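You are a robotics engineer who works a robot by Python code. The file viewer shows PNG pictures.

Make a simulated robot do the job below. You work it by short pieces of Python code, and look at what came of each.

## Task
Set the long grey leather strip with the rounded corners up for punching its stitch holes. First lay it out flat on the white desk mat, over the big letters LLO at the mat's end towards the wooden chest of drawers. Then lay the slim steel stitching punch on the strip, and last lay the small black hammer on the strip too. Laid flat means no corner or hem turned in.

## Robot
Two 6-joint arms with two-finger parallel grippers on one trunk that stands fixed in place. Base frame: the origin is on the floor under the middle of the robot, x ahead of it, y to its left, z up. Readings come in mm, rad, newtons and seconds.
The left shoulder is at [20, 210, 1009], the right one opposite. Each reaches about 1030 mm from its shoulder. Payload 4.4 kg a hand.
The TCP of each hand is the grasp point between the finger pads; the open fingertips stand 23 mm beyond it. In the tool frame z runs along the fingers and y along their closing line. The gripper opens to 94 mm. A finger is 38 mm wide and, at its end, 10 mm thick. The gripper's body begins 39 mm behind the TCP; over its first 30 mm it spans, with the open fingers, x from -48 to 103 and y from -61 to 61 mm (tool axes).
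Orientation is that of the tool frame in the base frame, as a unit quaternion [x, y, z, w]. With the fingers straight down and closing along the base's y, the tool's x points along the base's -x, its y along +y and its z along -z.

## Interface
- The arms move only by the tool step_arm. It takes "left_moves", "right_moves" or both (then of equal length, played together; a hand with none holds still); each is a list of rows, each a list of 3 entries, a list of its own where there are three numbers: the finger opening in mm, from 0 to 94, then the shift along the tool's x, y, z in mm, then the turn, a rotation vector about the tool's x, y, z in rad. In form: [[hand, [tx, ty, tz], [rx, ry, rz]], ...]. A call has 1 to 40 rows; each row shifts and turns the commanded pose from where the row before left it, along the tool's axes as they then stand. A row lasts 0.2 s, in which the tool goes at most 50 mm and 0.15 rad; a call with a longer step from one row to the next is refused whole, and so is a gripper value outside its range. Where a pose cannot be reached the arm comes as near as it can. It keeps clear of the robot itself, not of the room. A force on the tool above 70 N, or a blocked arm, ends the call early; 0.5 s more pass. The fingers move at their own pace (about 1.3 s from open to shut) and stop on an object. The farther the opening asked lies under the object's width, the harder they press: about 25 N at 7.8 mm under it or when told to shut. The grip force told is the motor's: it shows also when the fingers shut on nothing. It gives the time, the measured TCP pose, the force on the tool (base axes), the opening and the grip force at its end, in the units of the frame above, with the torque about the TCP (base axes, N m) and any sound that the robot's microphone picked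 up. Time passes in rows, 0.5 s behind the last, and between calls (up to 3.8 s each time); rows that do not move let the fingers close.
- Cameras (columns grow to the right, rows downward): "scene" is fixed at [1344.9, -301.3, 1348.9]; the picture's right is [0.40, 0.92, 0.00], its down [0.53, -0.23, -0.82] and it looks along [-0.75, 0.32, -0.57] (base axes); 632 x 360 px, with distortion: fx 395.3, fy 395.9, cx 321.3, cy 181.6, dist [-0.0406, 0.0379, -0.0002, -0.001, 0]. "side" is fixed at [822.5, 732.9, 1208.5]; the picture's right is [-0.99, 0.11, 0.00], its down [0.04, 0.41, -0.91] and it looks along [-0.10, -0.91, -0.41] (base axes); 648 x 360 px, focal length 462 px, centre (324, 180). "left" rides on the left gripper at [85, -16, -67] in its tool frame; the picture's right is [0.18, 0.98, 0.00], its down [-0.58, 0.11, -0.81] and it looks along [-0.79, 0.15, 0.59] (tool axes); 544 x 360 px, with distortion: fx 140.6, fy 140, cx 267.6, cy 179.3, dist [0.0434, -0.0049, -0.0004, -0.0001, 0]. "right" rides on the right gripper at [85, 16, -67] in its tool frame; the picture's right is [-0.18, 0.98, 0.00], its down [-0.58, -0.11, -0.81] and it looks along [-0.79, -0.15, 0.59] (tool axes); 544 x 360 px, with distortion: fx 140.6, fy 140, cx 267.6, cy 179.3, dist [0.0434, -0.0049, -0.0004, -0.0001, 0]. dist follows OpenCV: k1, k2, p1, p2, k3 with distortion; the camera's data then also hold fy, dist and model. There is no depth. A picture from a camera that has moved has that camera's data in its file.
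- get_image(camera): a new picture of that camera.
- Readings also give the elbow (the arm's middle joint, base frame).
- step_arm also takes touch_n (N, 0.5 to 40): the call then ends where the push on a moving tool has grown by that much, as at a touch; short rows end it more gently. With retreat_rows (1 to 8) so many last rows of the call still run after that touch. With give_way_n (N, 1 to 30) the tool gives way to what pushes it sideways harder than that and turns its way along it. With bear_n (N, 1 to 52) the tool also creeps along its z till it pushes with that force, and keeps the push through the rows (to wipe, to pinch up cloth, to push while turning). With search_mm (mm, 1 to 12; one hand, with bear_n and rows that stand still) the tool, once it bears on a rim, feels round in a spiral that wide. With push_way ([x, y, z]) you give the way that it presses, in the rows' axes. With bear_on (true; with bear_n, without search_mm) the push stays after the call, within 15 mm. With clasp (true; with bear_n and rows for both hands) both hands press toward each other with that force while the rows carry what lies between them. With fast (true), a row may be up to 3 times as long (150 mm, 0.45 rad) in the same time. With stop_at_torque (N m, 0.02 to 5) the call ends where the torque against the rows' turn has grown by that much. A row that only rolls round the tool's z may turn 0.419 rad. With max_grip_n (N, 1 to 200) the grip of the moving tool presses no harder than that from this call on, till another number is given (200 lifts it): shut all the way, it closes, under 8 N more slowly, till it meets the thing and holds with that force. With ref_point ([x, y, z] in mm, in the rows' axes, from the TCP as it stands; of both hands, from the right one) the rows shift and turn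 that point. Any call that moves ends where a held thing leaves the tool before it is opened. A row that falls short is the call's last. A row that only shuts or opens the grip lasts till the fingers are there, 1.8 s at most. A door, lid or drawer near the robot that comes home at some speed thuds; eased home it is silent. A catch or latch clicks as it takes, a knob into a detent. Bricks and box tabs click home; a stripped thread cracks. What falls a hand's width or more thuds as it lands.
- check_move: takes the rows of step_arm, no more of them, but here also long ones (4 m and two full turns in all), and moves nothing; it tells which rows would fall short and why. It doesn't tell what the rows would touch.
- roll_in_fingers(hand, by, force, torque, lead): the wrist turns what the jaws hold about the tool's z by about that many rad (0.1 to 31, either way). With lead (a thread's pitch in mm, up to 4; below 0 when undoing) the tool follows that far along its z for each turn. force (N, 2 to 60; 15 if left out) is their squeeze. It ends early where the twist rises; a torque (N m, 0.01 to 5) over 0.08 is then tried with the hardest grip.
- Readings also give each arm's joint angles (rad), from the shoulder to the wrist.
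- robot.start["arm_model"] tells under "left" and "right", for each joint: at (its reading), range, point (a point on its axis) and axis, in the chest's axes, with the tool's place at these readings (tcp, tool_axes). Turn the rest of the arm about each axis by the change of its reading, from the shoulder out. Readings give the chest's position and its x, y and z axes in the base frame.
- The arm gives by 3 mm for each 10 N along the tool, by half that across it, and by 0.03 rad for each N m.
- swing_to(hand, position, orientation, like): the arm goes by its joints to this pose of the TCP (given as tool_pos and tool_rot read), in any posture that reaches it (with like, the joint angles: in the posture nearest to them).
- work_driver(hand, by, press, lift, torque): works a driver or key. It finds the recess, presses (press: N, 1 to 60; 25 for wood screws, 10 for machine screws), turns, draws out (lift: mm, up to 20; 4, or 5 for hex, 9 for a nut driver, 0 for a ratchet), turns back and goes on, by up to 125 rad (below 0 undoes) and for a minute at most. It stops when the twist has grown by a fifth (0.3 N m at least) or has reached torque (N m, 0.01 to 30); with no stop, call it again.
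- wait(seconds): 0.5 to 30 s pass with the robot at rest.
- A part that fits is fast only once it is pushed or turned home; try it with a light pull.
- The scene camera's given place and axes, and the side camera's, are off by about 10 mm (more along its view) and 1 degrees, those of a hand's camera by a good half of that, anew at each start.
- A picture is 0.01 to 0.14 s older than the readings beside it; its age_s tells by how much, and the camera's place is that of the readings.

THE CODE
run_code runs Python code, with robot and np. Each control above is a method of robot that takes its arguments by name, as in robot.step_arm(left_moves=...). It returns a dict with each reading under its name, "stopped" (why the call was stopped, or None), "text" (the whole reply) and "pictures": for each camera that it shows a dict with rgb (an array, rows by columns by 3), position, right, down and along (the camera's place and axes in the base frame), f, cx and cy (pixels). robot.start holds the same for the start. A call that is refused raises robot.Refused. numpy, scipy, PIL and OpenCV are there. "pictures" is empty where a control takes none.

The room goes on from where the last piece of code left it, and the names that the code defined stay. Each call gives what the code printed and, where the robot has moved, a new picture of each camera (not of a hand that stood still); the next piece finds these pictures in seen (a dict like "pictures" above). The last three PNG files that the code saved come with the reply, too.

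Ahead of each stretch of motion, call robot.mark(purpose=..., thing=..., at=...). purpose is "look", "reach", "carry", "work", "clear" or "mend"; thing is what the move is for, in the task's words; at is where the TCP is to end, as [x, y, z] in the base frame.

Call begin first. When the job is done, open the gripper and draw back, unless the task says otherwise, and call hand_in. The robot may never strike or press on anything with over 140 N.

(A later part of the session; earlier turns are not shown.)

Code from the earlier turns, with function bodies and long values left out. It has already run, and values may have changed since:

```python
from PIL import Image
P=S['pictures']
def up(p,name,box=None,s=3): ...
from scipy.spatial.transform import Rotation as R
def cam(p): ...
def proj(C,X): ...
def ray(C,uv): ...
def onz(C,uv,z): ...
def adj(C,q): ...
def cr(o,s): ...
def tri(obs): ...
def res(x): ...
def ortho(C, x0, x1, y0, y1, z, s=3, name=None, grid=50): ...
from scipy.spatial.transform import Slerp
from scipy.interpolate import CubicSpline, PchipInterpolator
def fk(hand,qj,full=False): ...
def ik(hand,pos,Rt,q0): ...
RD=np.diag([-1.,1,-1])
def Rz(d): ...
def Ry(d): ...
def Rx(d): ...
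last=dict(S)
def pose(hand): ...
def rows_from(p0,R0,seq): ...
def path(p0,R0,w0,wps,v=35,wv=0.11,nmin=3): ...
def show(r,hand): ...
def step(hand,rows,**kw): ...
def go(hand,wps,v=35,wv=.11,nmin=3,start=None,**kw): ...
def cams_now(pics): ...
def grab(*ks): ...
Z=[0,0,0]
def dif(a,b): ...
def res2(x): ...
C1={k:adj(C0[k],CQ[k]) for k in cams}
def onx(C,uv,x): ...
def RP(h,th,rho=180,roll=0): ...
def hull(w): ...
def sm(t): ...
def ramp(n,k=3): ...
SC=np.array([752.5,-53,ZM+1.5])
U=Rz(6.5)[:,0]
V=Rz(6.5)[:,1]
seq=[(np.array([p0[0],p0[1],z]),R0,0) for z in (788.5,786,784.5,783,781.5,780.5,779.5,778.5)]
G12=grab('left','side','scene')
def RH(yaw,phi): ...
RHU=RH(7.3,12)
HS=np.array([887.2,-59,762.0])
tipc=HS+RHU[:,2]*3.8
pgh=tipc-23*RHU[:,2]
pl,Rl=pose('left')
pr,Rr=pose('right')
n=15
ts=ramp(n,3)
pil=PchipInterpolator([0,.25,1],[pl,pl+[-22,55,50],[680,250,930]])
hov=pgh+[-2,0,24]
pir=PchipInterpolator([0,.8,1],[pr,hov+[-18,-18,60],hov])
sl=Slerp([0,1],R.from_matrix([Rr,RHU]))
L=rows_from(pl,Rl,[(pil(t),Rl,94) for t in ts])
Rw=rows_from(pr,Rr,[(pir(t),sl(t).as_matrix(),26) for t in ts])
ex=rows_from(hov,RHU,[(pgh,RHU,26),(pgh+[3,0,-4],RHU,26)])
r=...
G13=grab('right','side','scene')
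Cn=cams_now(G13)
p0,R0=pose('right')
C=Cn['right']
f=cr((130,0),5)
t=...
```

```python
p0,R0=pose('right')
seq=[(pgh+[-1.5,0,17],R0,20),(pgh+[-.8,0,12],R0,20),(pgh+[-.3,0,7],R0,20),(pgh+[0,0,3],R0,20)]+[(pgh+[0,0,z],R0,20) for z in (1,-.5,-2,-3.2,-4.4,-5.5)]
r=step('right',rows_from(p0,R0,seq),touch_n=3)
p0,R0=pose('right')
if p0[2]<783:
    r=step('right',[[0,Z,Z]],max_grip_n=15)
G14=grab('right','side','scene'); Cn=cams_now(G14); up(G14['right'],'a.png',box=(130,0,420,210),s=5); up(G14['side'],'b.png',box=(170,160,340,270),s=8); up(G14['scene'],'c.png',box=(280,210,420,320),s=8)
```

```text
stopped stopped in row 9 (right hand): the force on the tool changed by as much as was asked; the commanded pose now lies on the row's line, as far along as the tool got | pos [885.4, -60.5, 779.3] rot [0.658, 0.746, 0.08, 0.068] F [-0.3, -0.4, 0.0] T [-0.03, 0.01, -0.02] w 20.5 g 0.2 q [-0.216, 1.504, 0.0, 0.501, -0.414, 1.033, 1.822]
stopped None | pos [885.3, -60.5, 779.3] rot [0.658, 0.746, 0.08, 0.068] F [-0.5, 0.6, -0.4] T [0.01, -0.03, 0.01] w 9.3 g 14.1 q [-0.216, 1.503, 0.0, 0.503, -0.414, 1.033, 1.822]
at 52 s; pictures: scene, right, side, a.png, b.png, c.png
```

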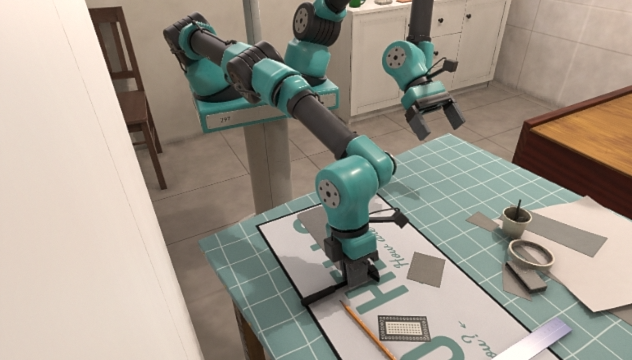

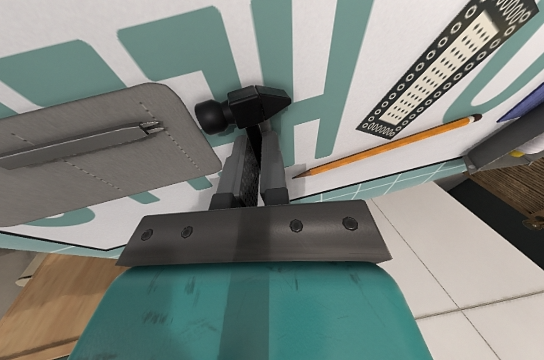

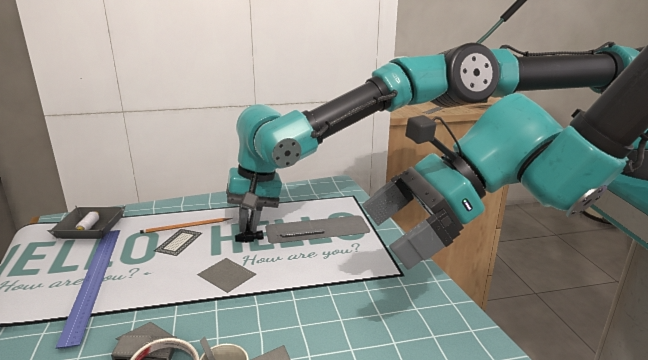

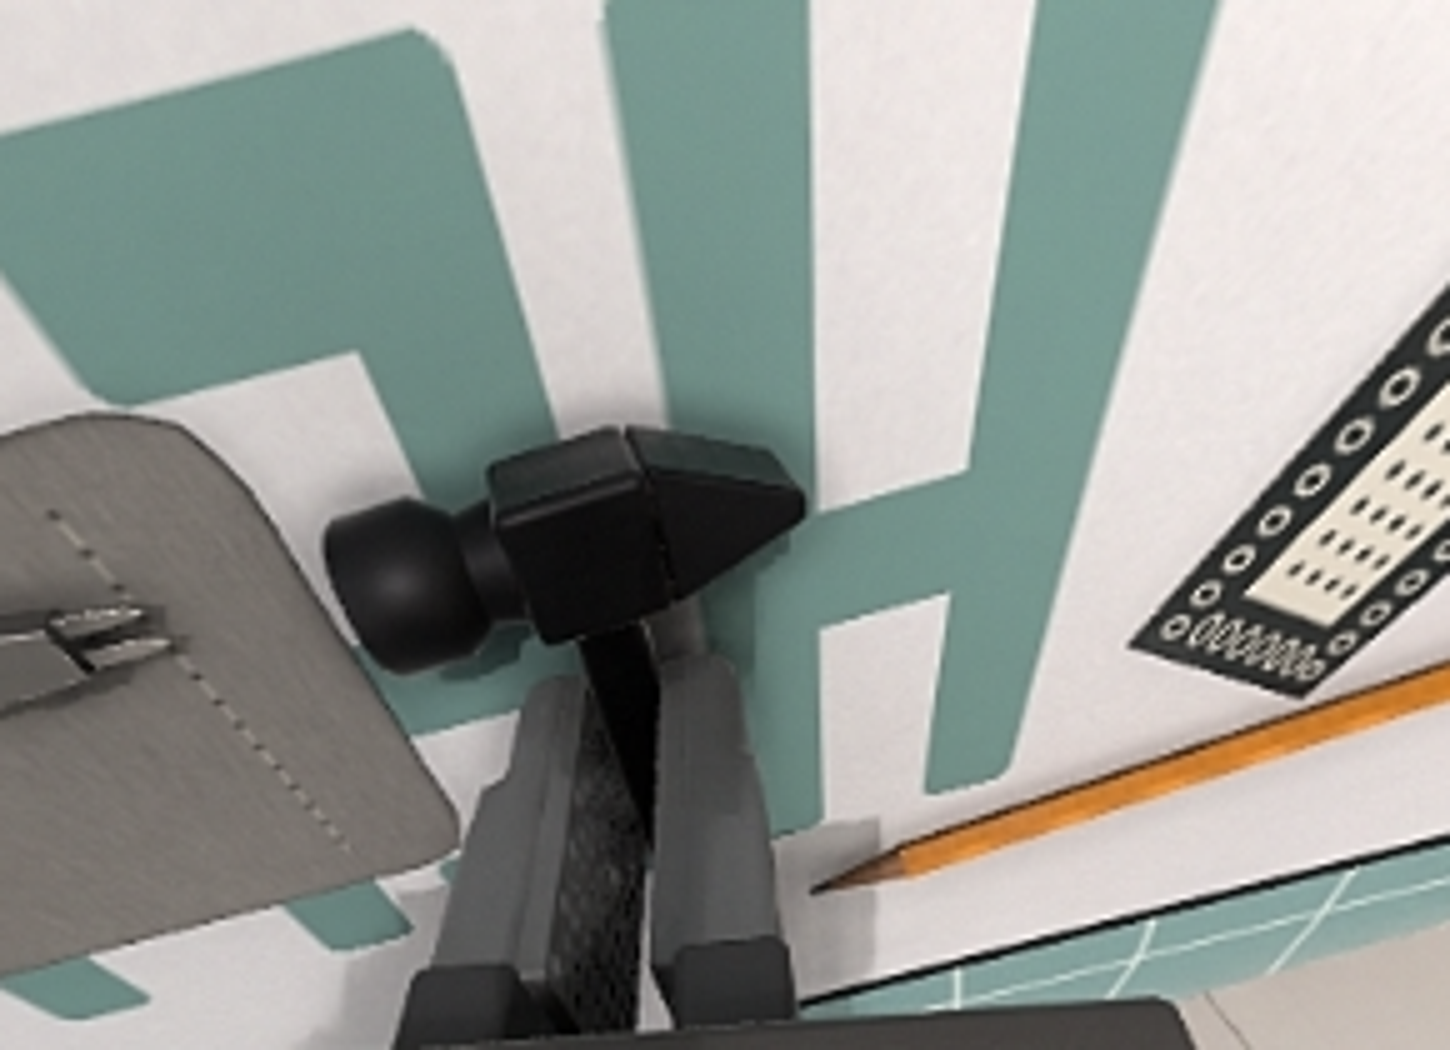

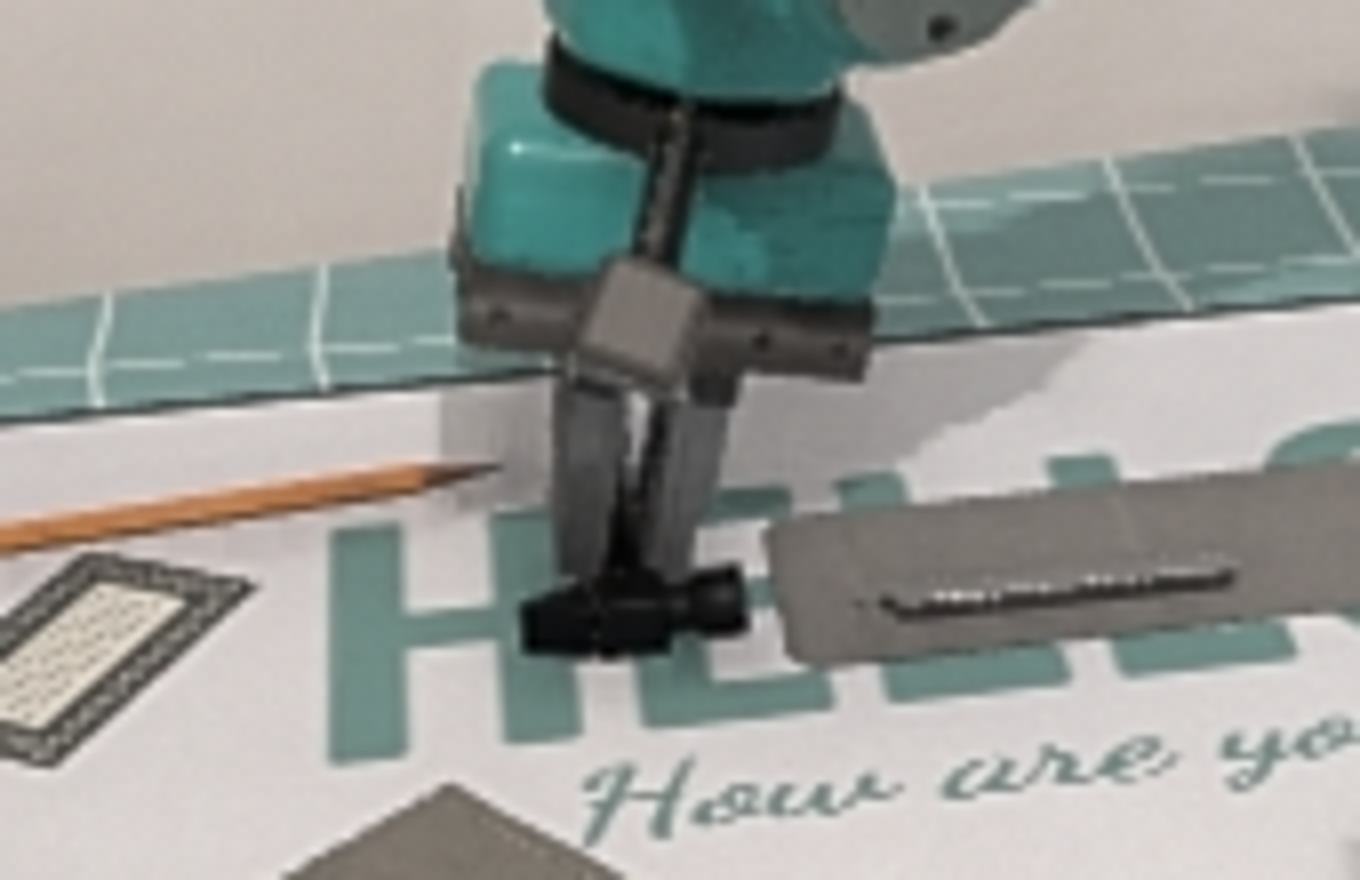

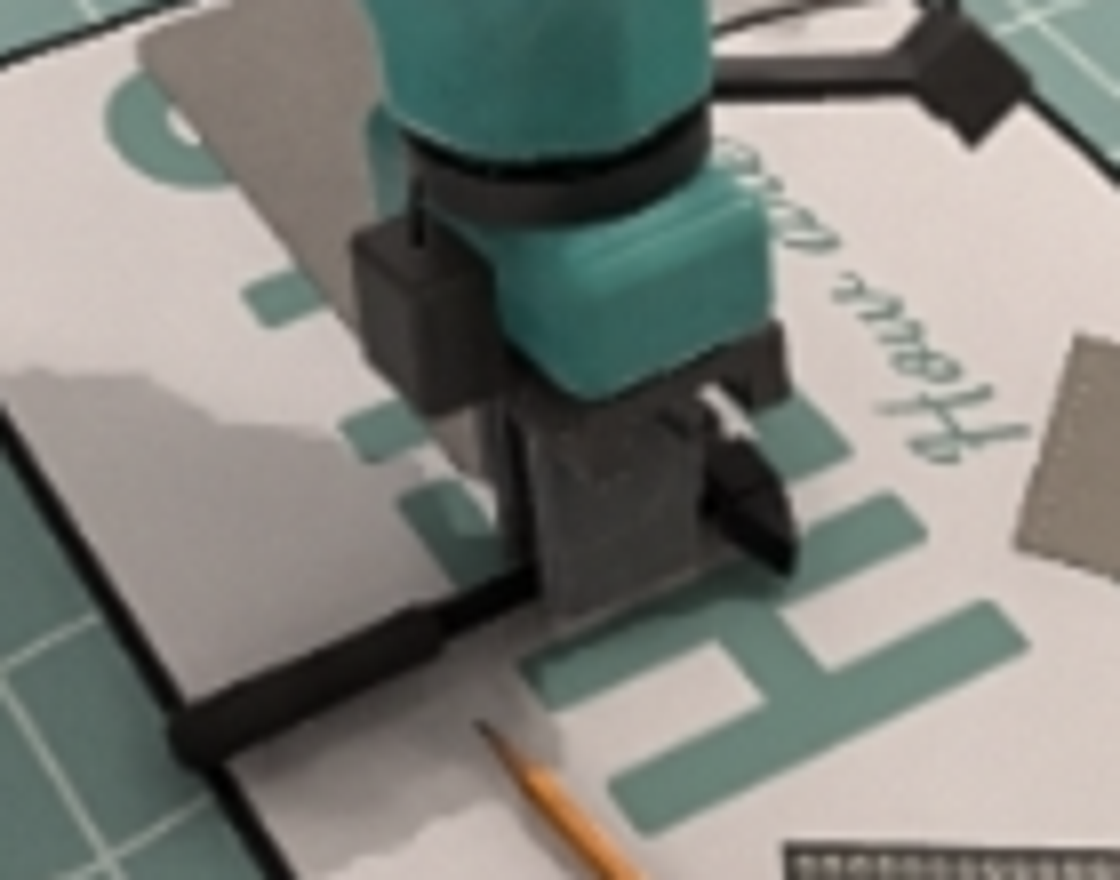

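```python
RHL=RH(96.5,12)
sp=SC-39*U-3*V; sp[2]=762+2
ppl=sp-17.6*RHL[:,2]
robot.mark(purpose="carry",thing="small black hammer",at=[float(v) for v in ppl])
p0,R0=pose('right')
r=step('right',rows_from(p0,R0,[(p0+[0,0,3],R0,0),(p0+[-1,0,10],R0,0),(p0+[-4,0,18],R0,0),(p0+[-9,0,23],R0,0)])); print(ppl)
G15=grab('right','side','scene'); up(G15['right'],'a.png',box=(130,0,420,210),s=5); up(G15['side'],'b.png',box=(170,160,340,270),s=8); up(G15['scene'],'c.png',box=(280,210,420,320),s=8)
```

```text
stopped None | pos [872.9, -59.2, 802.2] rot [0.658, 0.746, 0.08, 0.068] F [0.9, 0.1, -1.3] T [0.0, 0.01, 0.02] w 9.2 g 14.4 q [-0.229, 1.403, 0.0, 0.675, -0.435, 0.969, 1.869]
[714.50454565 -64.0313645  781.21539777]
at 54 s; pictures: scene, right, side, a.png, b.png, c.png
```

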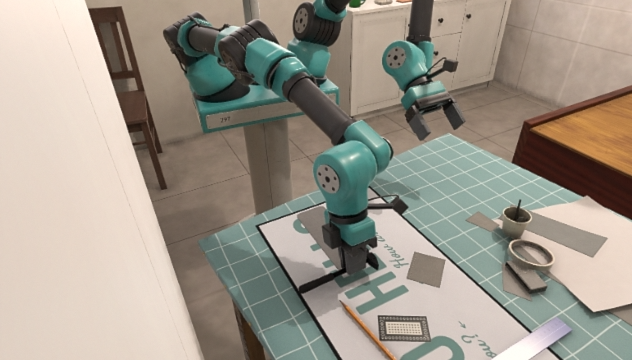

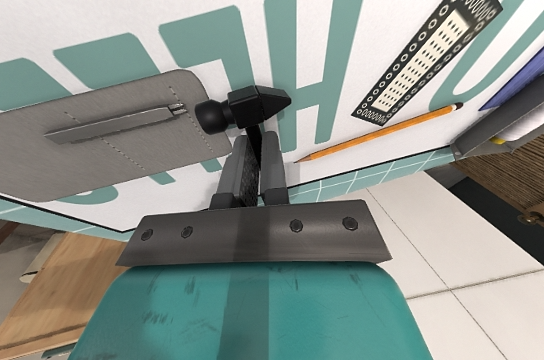

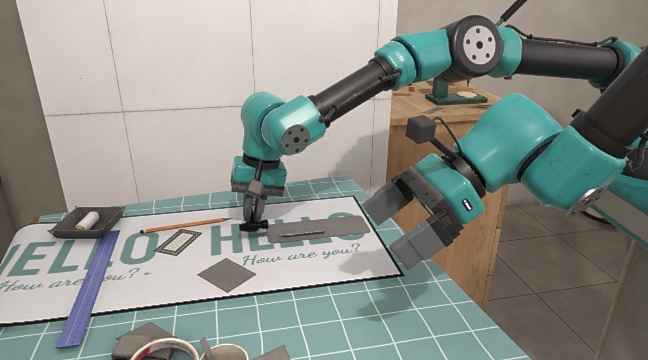

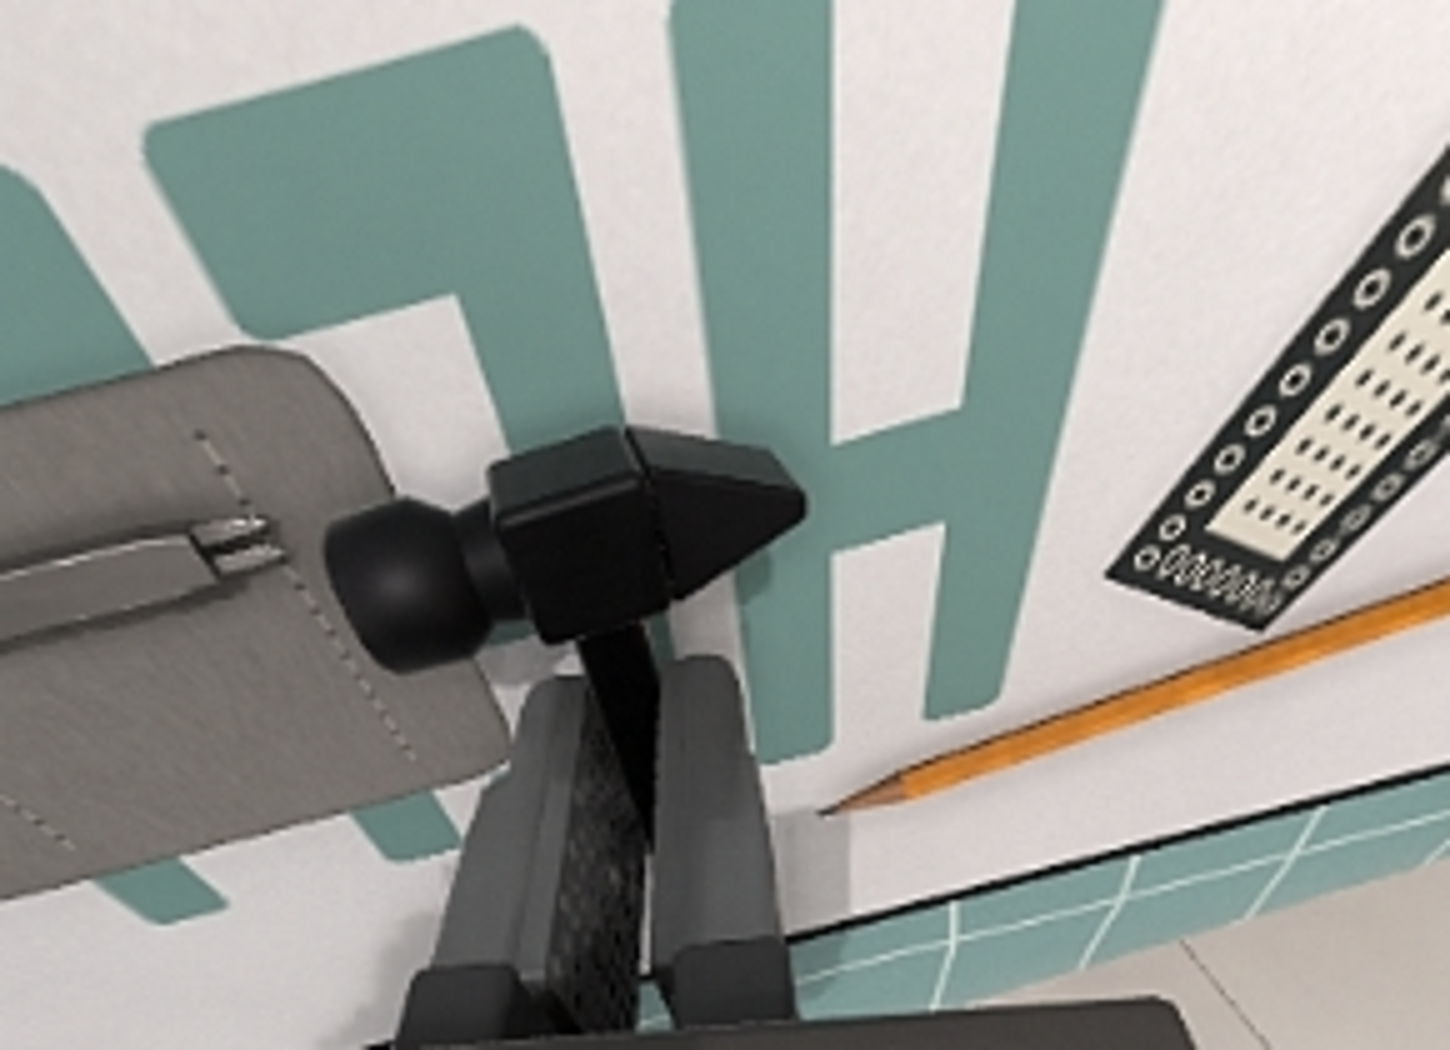

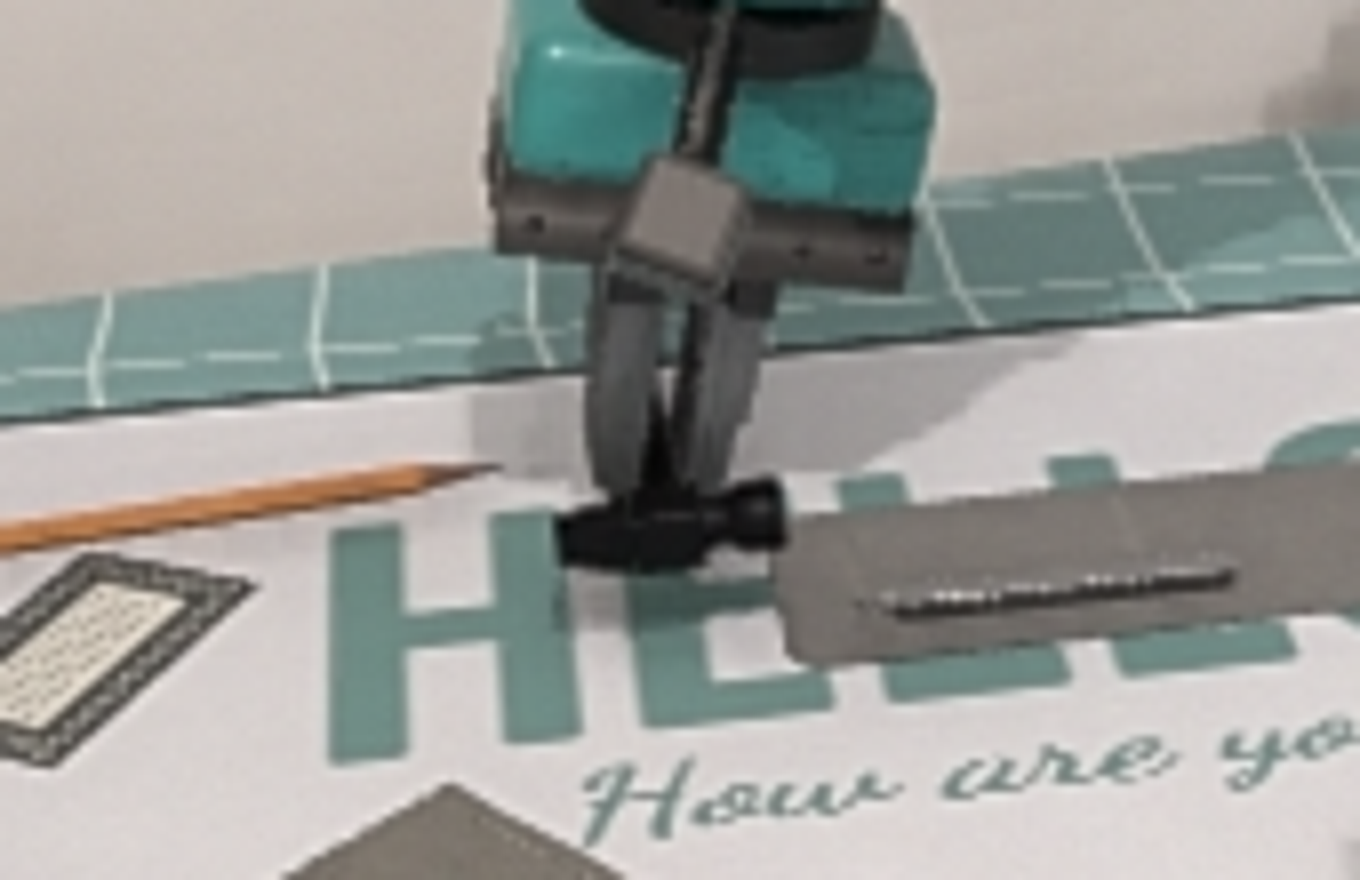

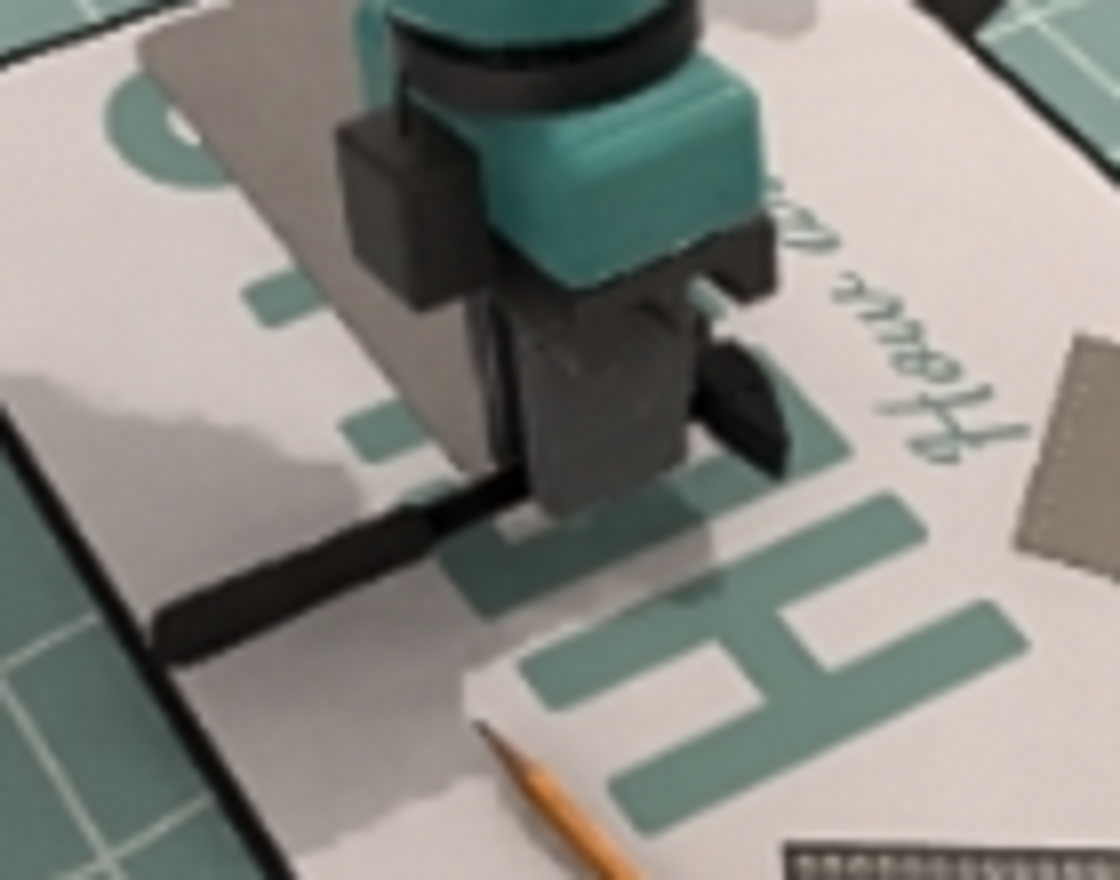

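```python
p0,R0=pose('right')
pi=PchipInterpolator([0,.35,.8,1],[p0,[815,-64,812],[742,-66,806],ppl+[0,0,13]])
seq=[(pi(t),RH(7.2+89.3*t,12),0) for t in ramp(15,2)]
rows=rows_from(p0,R0,seq)
t=robot.check_move(right_moves=rows)['text']; print(t)
if 'every row' in t: r=step('right',rows)
G16=grab('right','side','scene','left'); Cn=cams_now(G16); up(G16['right'],'a.png',box=(130,0,420,210),s=5); up(G16['side'],'b.png',box=(230,160,400,270),s=8); up(G16['scene'],'c.png',box=(260,180,400,290),s=8)
```

```text
every row is in reach
stopped None | pos [718.2, -63.7, 794.8] rot [-0.057, 0.993, 0.103, -0.007] F [0.0, 0.4, -0.9] T [0.02, -0.02, 0.03] w 9.2 g 14.0 q [-0.223, 1.087, 0.0, 1.389, -0.202, 0.731, 0.269]
at 57 s; pictures: scene, right, side, a.png, b.png, c.png
```

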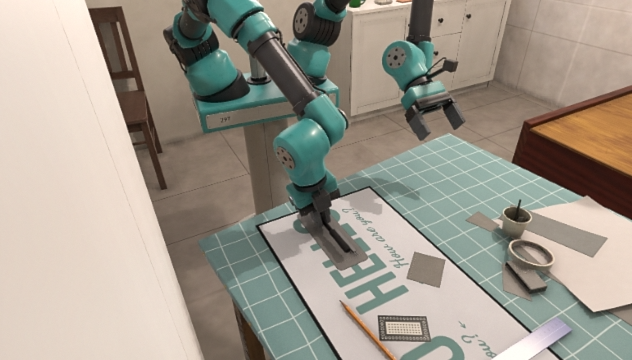

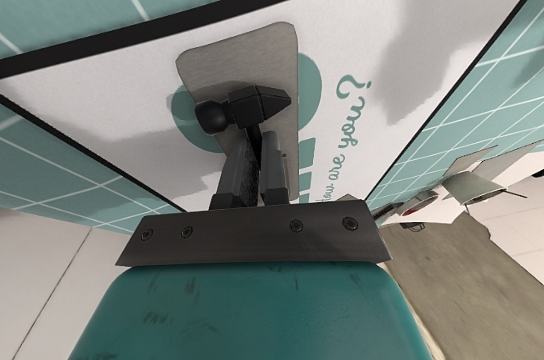

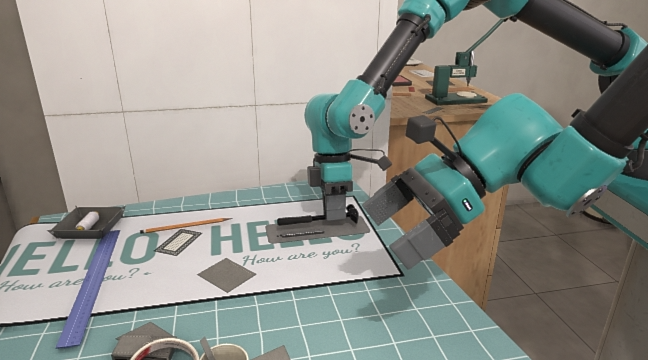

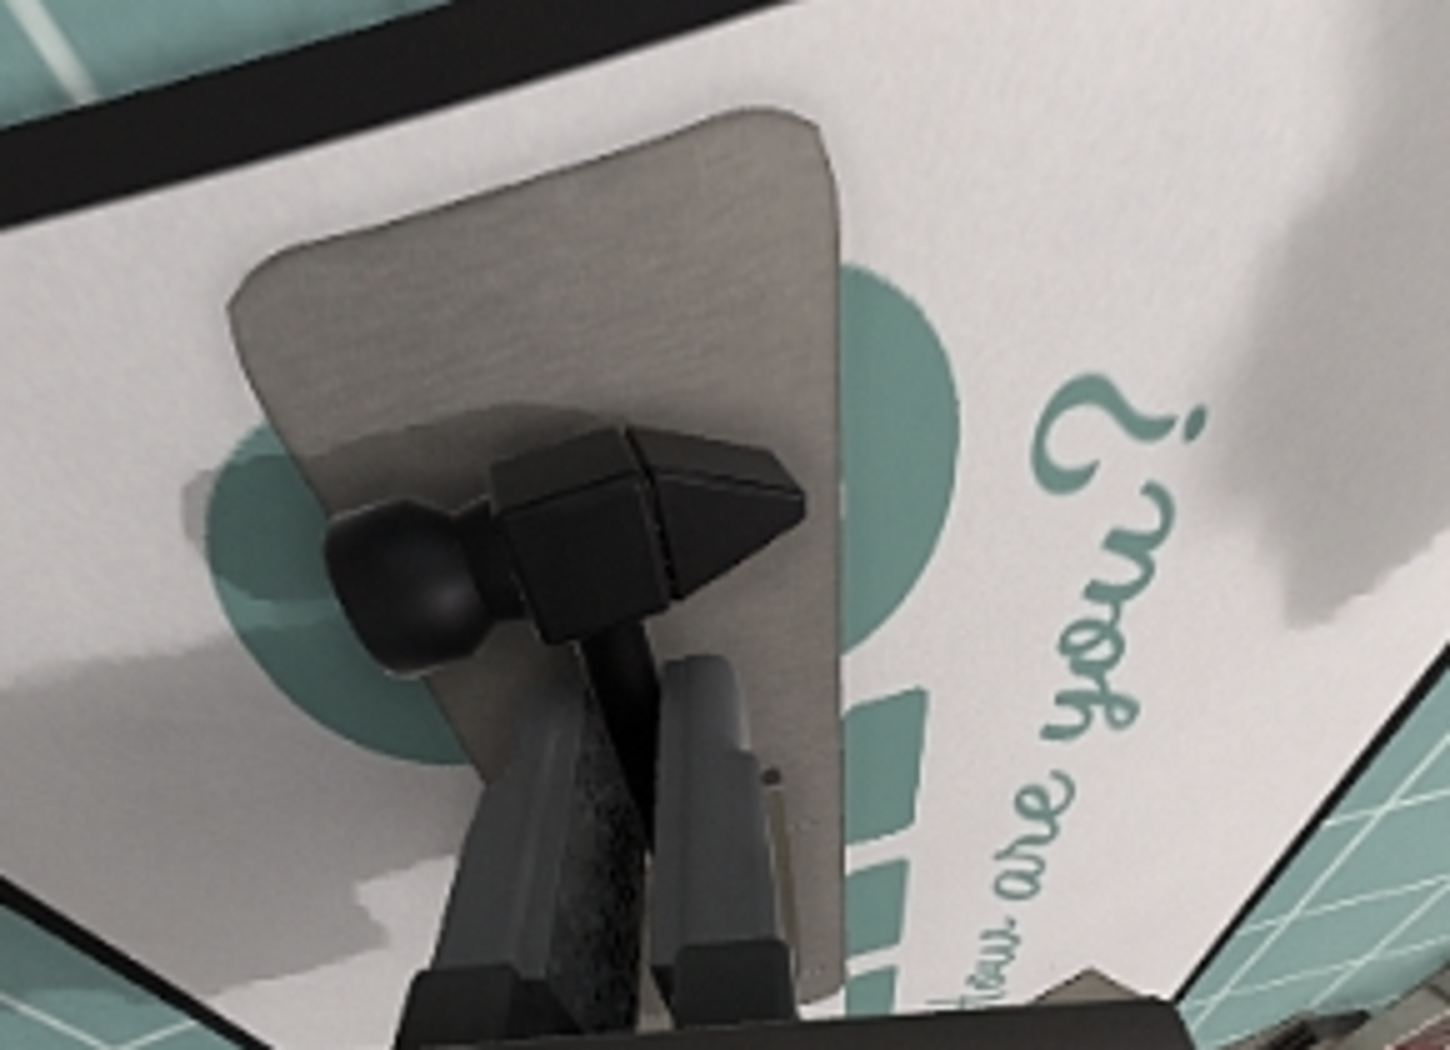

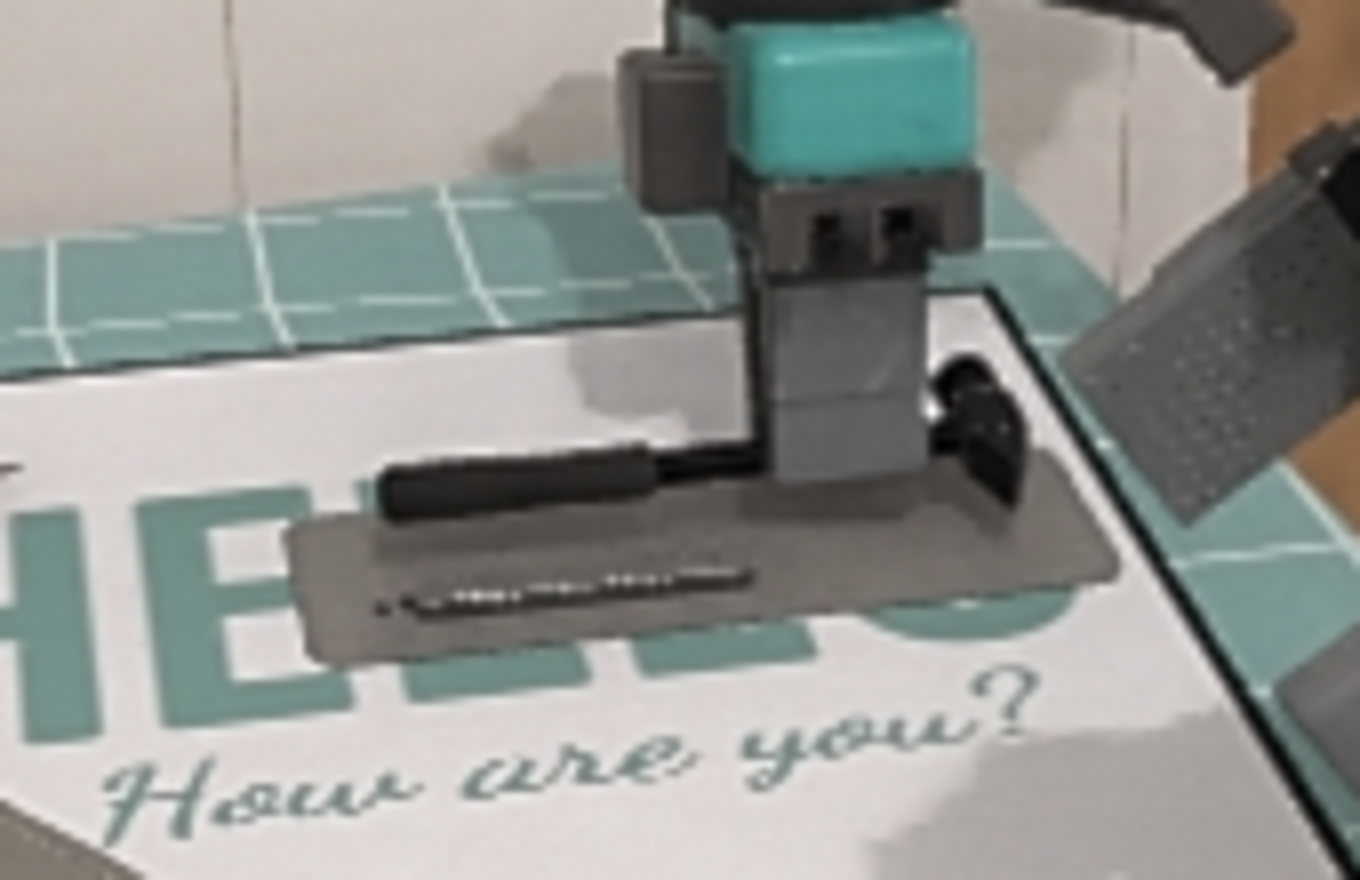

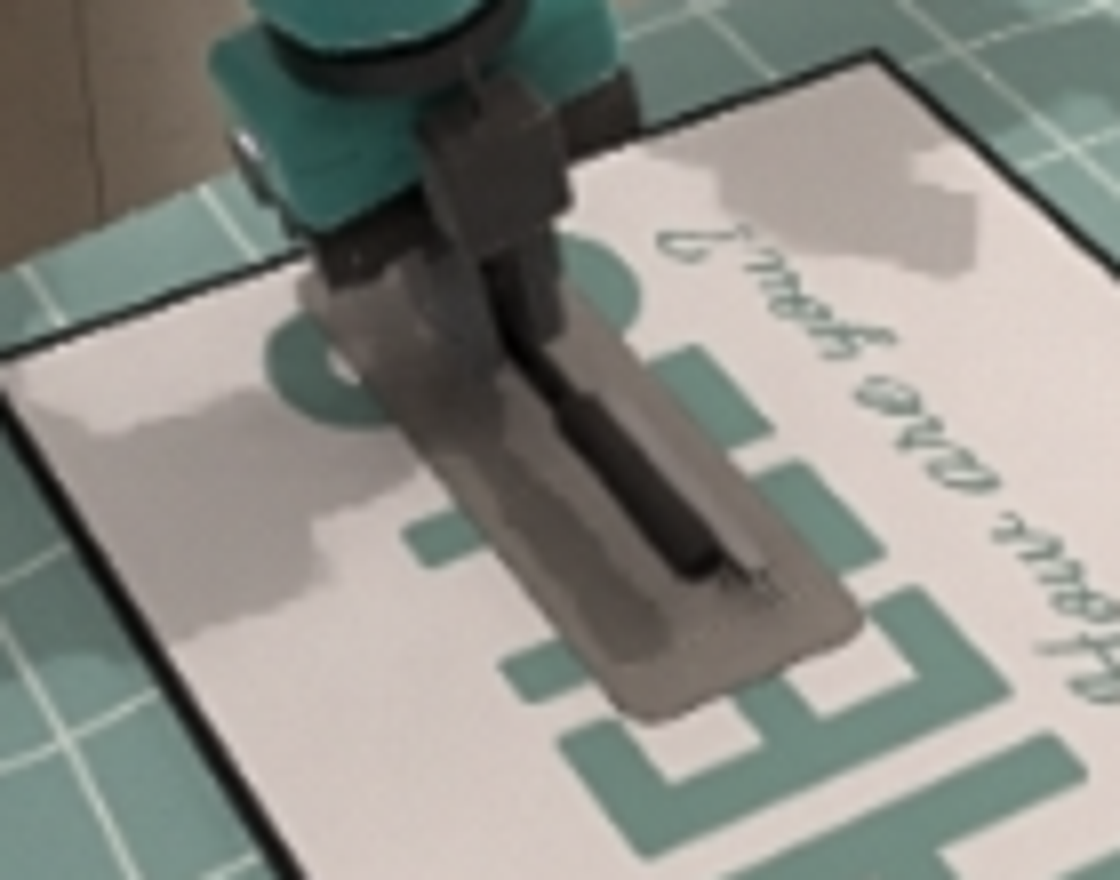

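```python
C=Cn['right']
def uvof(X): return np.round([(X-SC)@U,(X-SC)@V],1)
for n,uv,z in [('edgeR',(330,515),755),('edgeR',(440,705),755),('edgeL',(840,400),755),('edgeL',(843,700),755),('end',(520,185),755),('face',(340,600),778),('peen',(805,505),786),('shaft',(612,635),777.5),('butt',(770,780),758)]:
    print(n,uvof(onz(C,f(*uv),z)))
X=tri([(Cn['scene'],cr((260,180),8)(700,560)),(Cn['side'],cr((230,160),8)(382,495))]); print('handle end',X.round(1),uvof(X))
for uv in [(640,720),(866,620),(755,590)]: print(uvof(onz(Cn['scene'],cr((260,180),8)(*uv),755)))
```

```text
edgeR [-77.6 -32.8]
edgeR [-46.3 -33. ]
edgeL [-73.4  37.3]
edgeL [-23.2  37.5]
end [-101.2    3.1]
face [-77.2 -29.4]
peen [-76.7  23.2]
shaft [-63.6  -0.8]
butt [-10.7  20.9]
handle end [828.8 -47.3 776.5] [76.5 -3. ]
[ 97.  -32.7]
[96.6 34.1]
[73.8 15.4]
at 57 s; pictures: none, as the robot has not moved
```

```python
p0,R0=pose('right')
d=2*V-2*U
seq=[(p0+d*.5+[0,0,-4],R0,0),(p0+d+[0,0,-8.5],R0,0)]+[(np.array([p0[0]+d[0],p0[1]+d[1],z]),R0,0) for z in (783.5,782,780.7,779.5,778.3,777.2,776)]
r=step('right',rows_from(p0,R0,seq),touch_n=3)
p0,R0=pose('right')
if r['stopped'] and p0[2]<783.5:
    robot.mark(purpose="clear",thing="small black hammer",at=[660,-190,950])
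    zt=R0[:,2]
    r=step('right',rows_from(p0,R0,[(p0+[0,0,.6],R0,0),(p0+[0,0,.6],R0,19),(p0-5*zt,R0,19),(p0-17*zt,R0,19),(p0-34*zt,R0,19)]))
G17=grab('right','side','scene','left'); Cn=cams_now(G17); up(G17['right'],'a.png',box=(130,0,420,210),s=5); up(G17['side'],'b.png',box=(230,160,400,270),s=8); up(G17['scene'],'c.png',box=(260,180,400,290),s=8)
```

```text
stopped stopped in row 7 (right hand): the force on the tool changed by as much as was asked; the commanded pose now lies on the row's line, as far along as the tool got | pos [714.2, -61.6, 780.7] rot [-0.056, 0.993, 0.103, -0.007] F [0.4, 0.0, 0.0] T [0.03, -0.01, 0.0] w 9.2 g 14.3 q [-0.22, 1.103, 0.0, 1.398, -0.208, 0.707, 0.274]
stopped None | pos [716.0, -69.5, 813.6] rot [-0.056, 0.993, 0.103, -0.007] F [0.7, 0.4, 0.5] T [-0.01, 0.0, 0.0] w 19.4 g 0.0 q [-0.227, 1.052, 0.0, 1.405, -0.197, 0.75, 0.267]
at 61 s; pictures: scene, right, side, a.png, b.png, c.png
```

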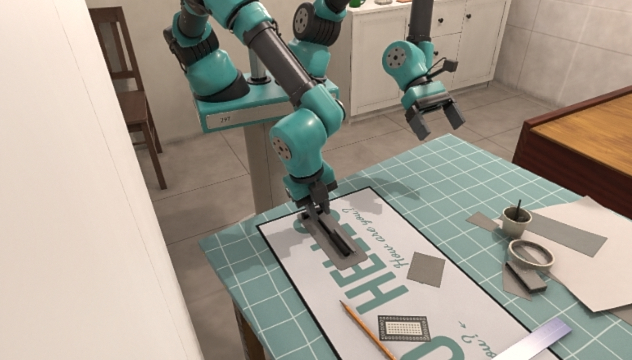

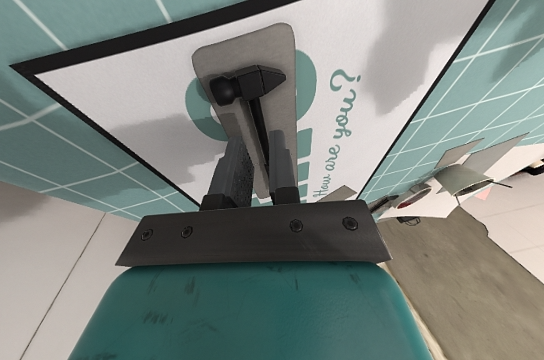

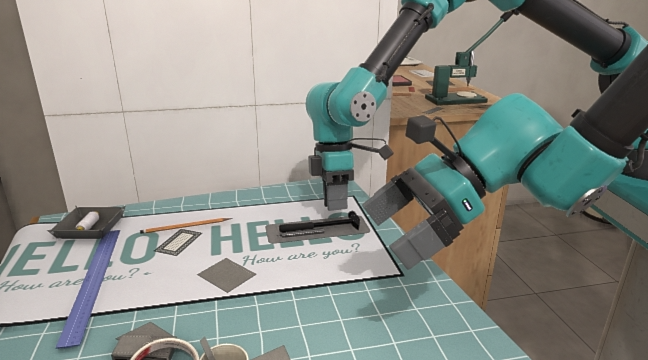

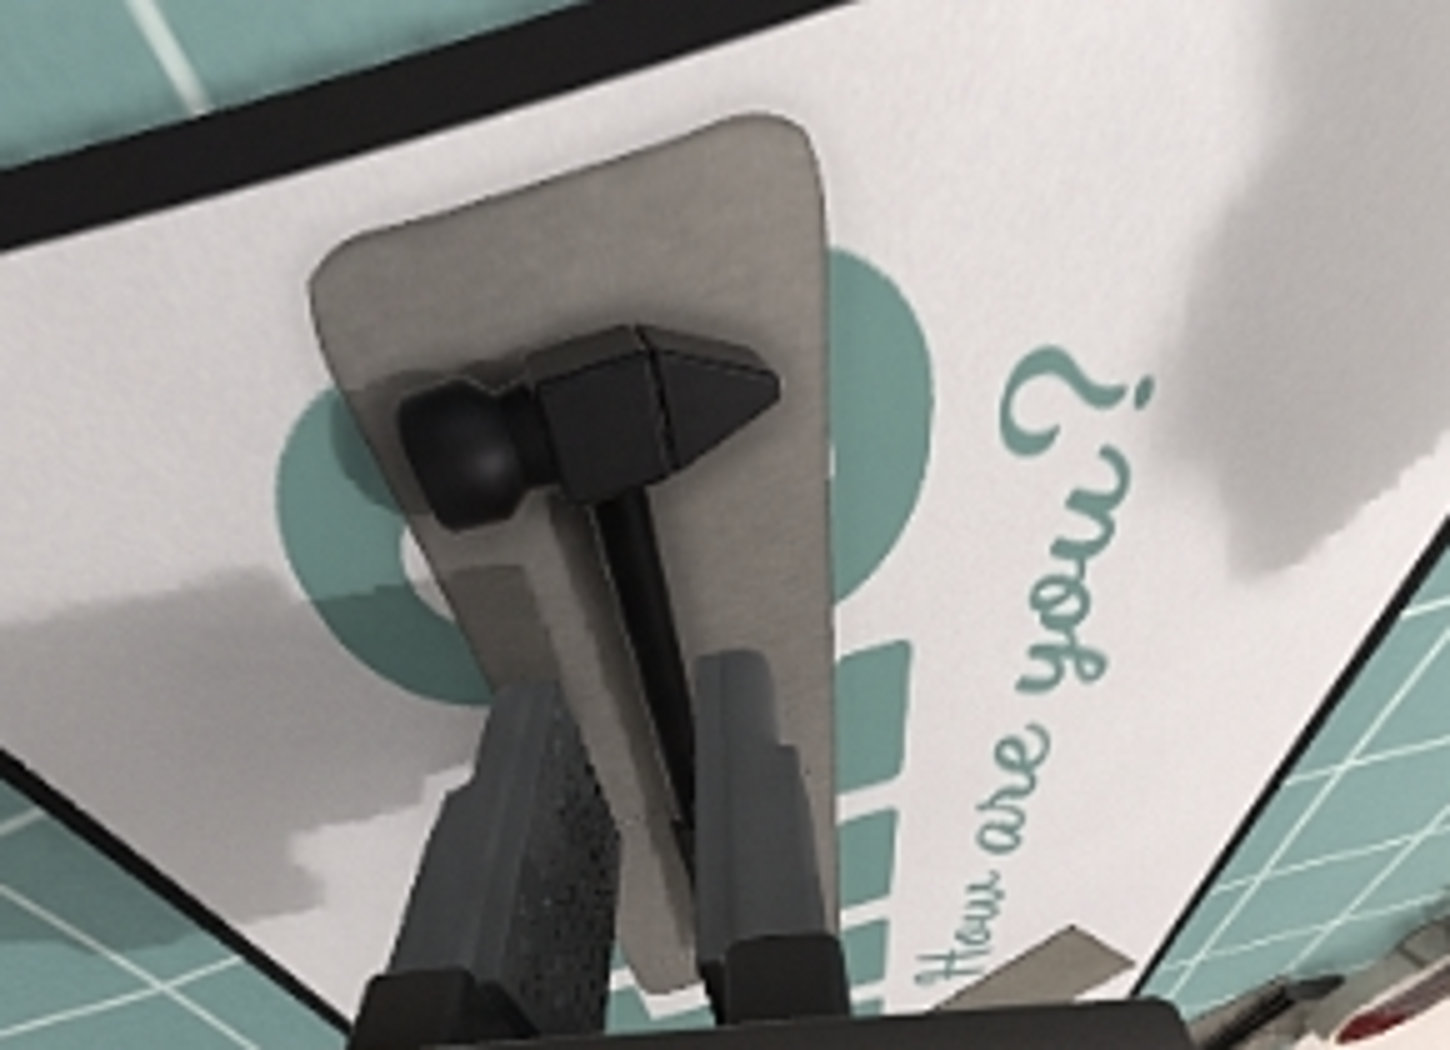

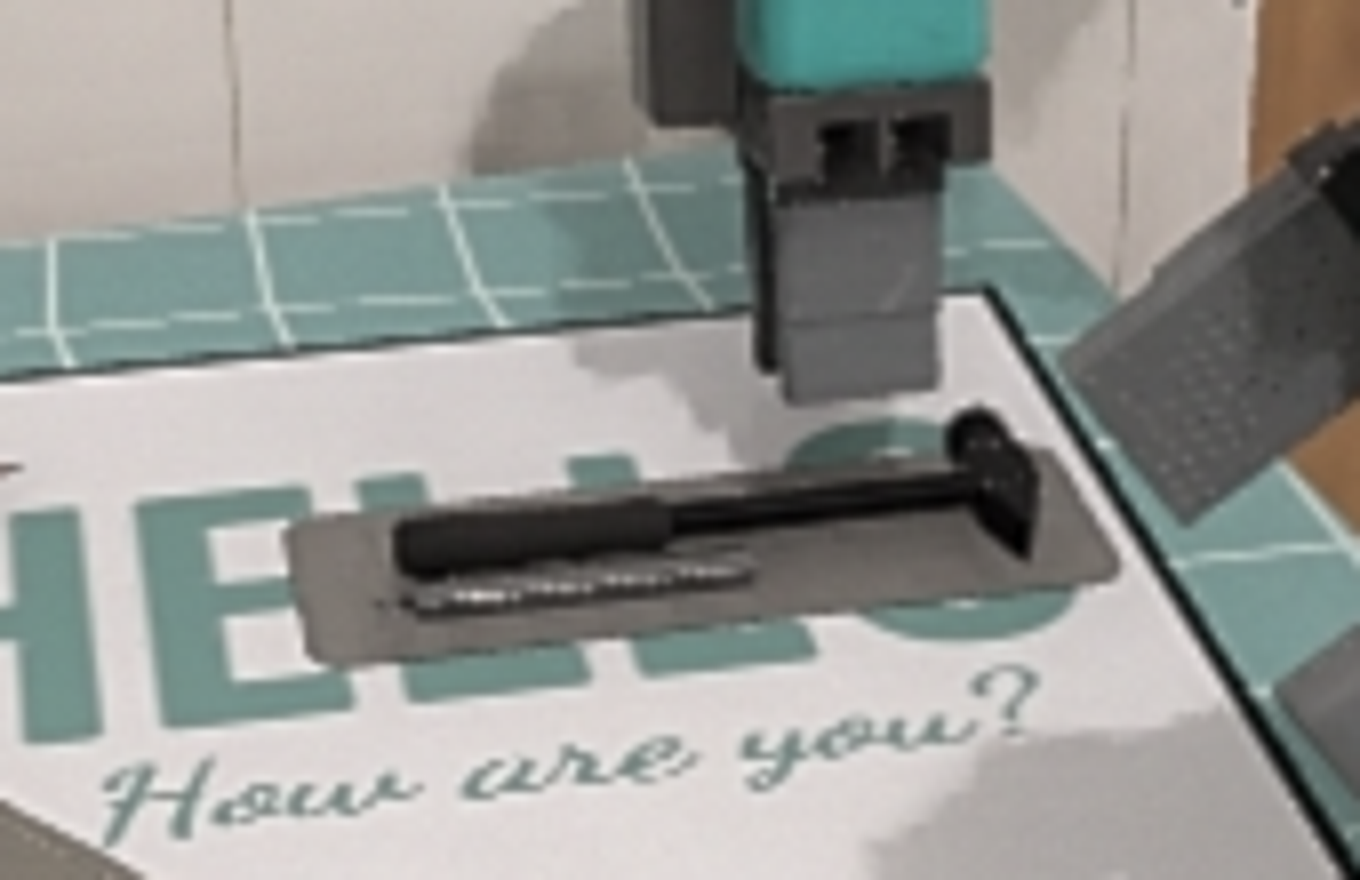

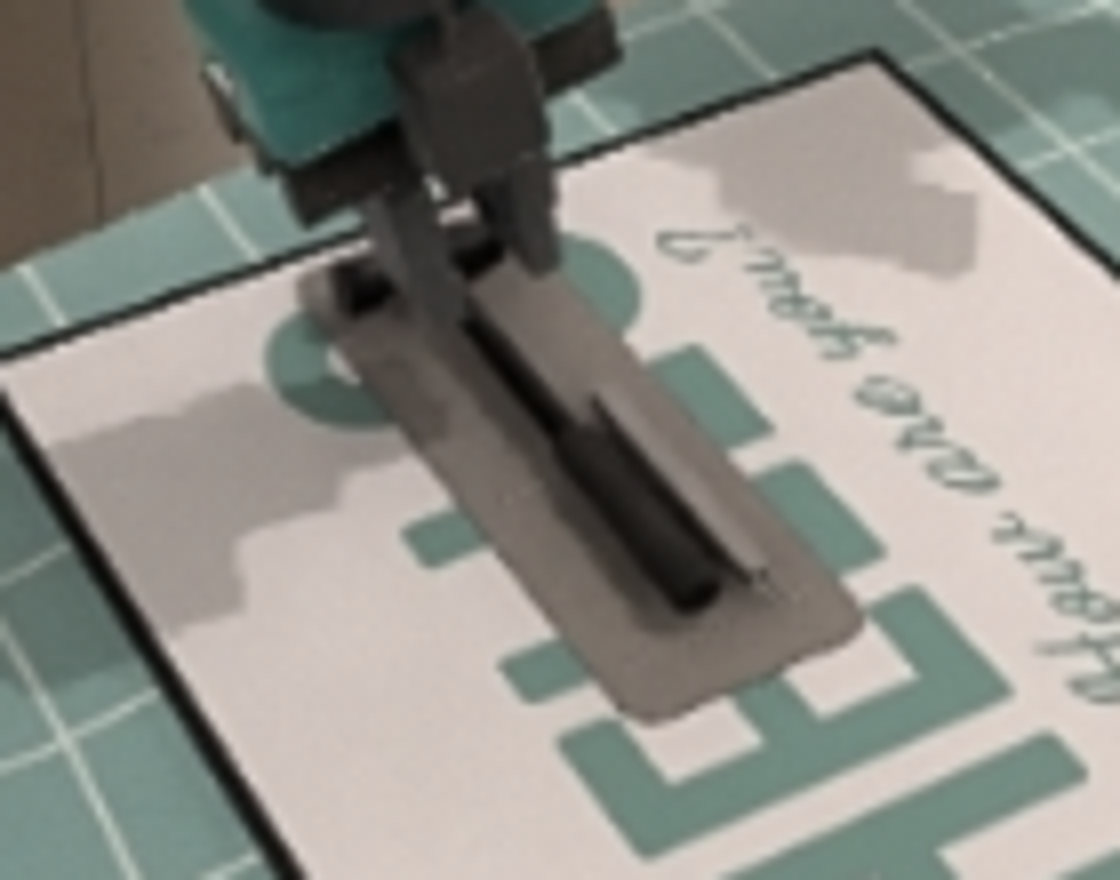

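```python
p0,R0=pose('right')
r=go('right',[(p0+[-8,-18,45],R0,94),(np.array([660,-190,950]),Rz(3)@RD,94)],v=34)
G18=grab('right','side','scene','left'); Cn=cams_now(G18)
up(G18['scene'],'a.png',box=(250,175,410,295),s=8)
up(dif(P['side'],G18['side']),'b.png',box=(0,170,450,360),s=3.5)
a=ortho(C1['side'],1050,1320,-220,260,755,2,grid=50);b=ortho(Cn['side'],1050,1320,-220,260,755,2,grid=50)
Image.fromarray(np.vstack([a,b])).save('c.png')
```

```text
stopped None | pos [660.1, -190.8, 949.7] rot [-0.028, 1.0, 0.001, 0.002] F [-0.4, 0.3, 0.0] T [-0.01, 0.04, 0.01] w 93.8 g 0.1 q [-0.19, 0.709, 0.0, 1.689, -0.457, 0.864, 0.454]
at 63 s; pictures: scene, right, side, a.png, b.png, c.png
```

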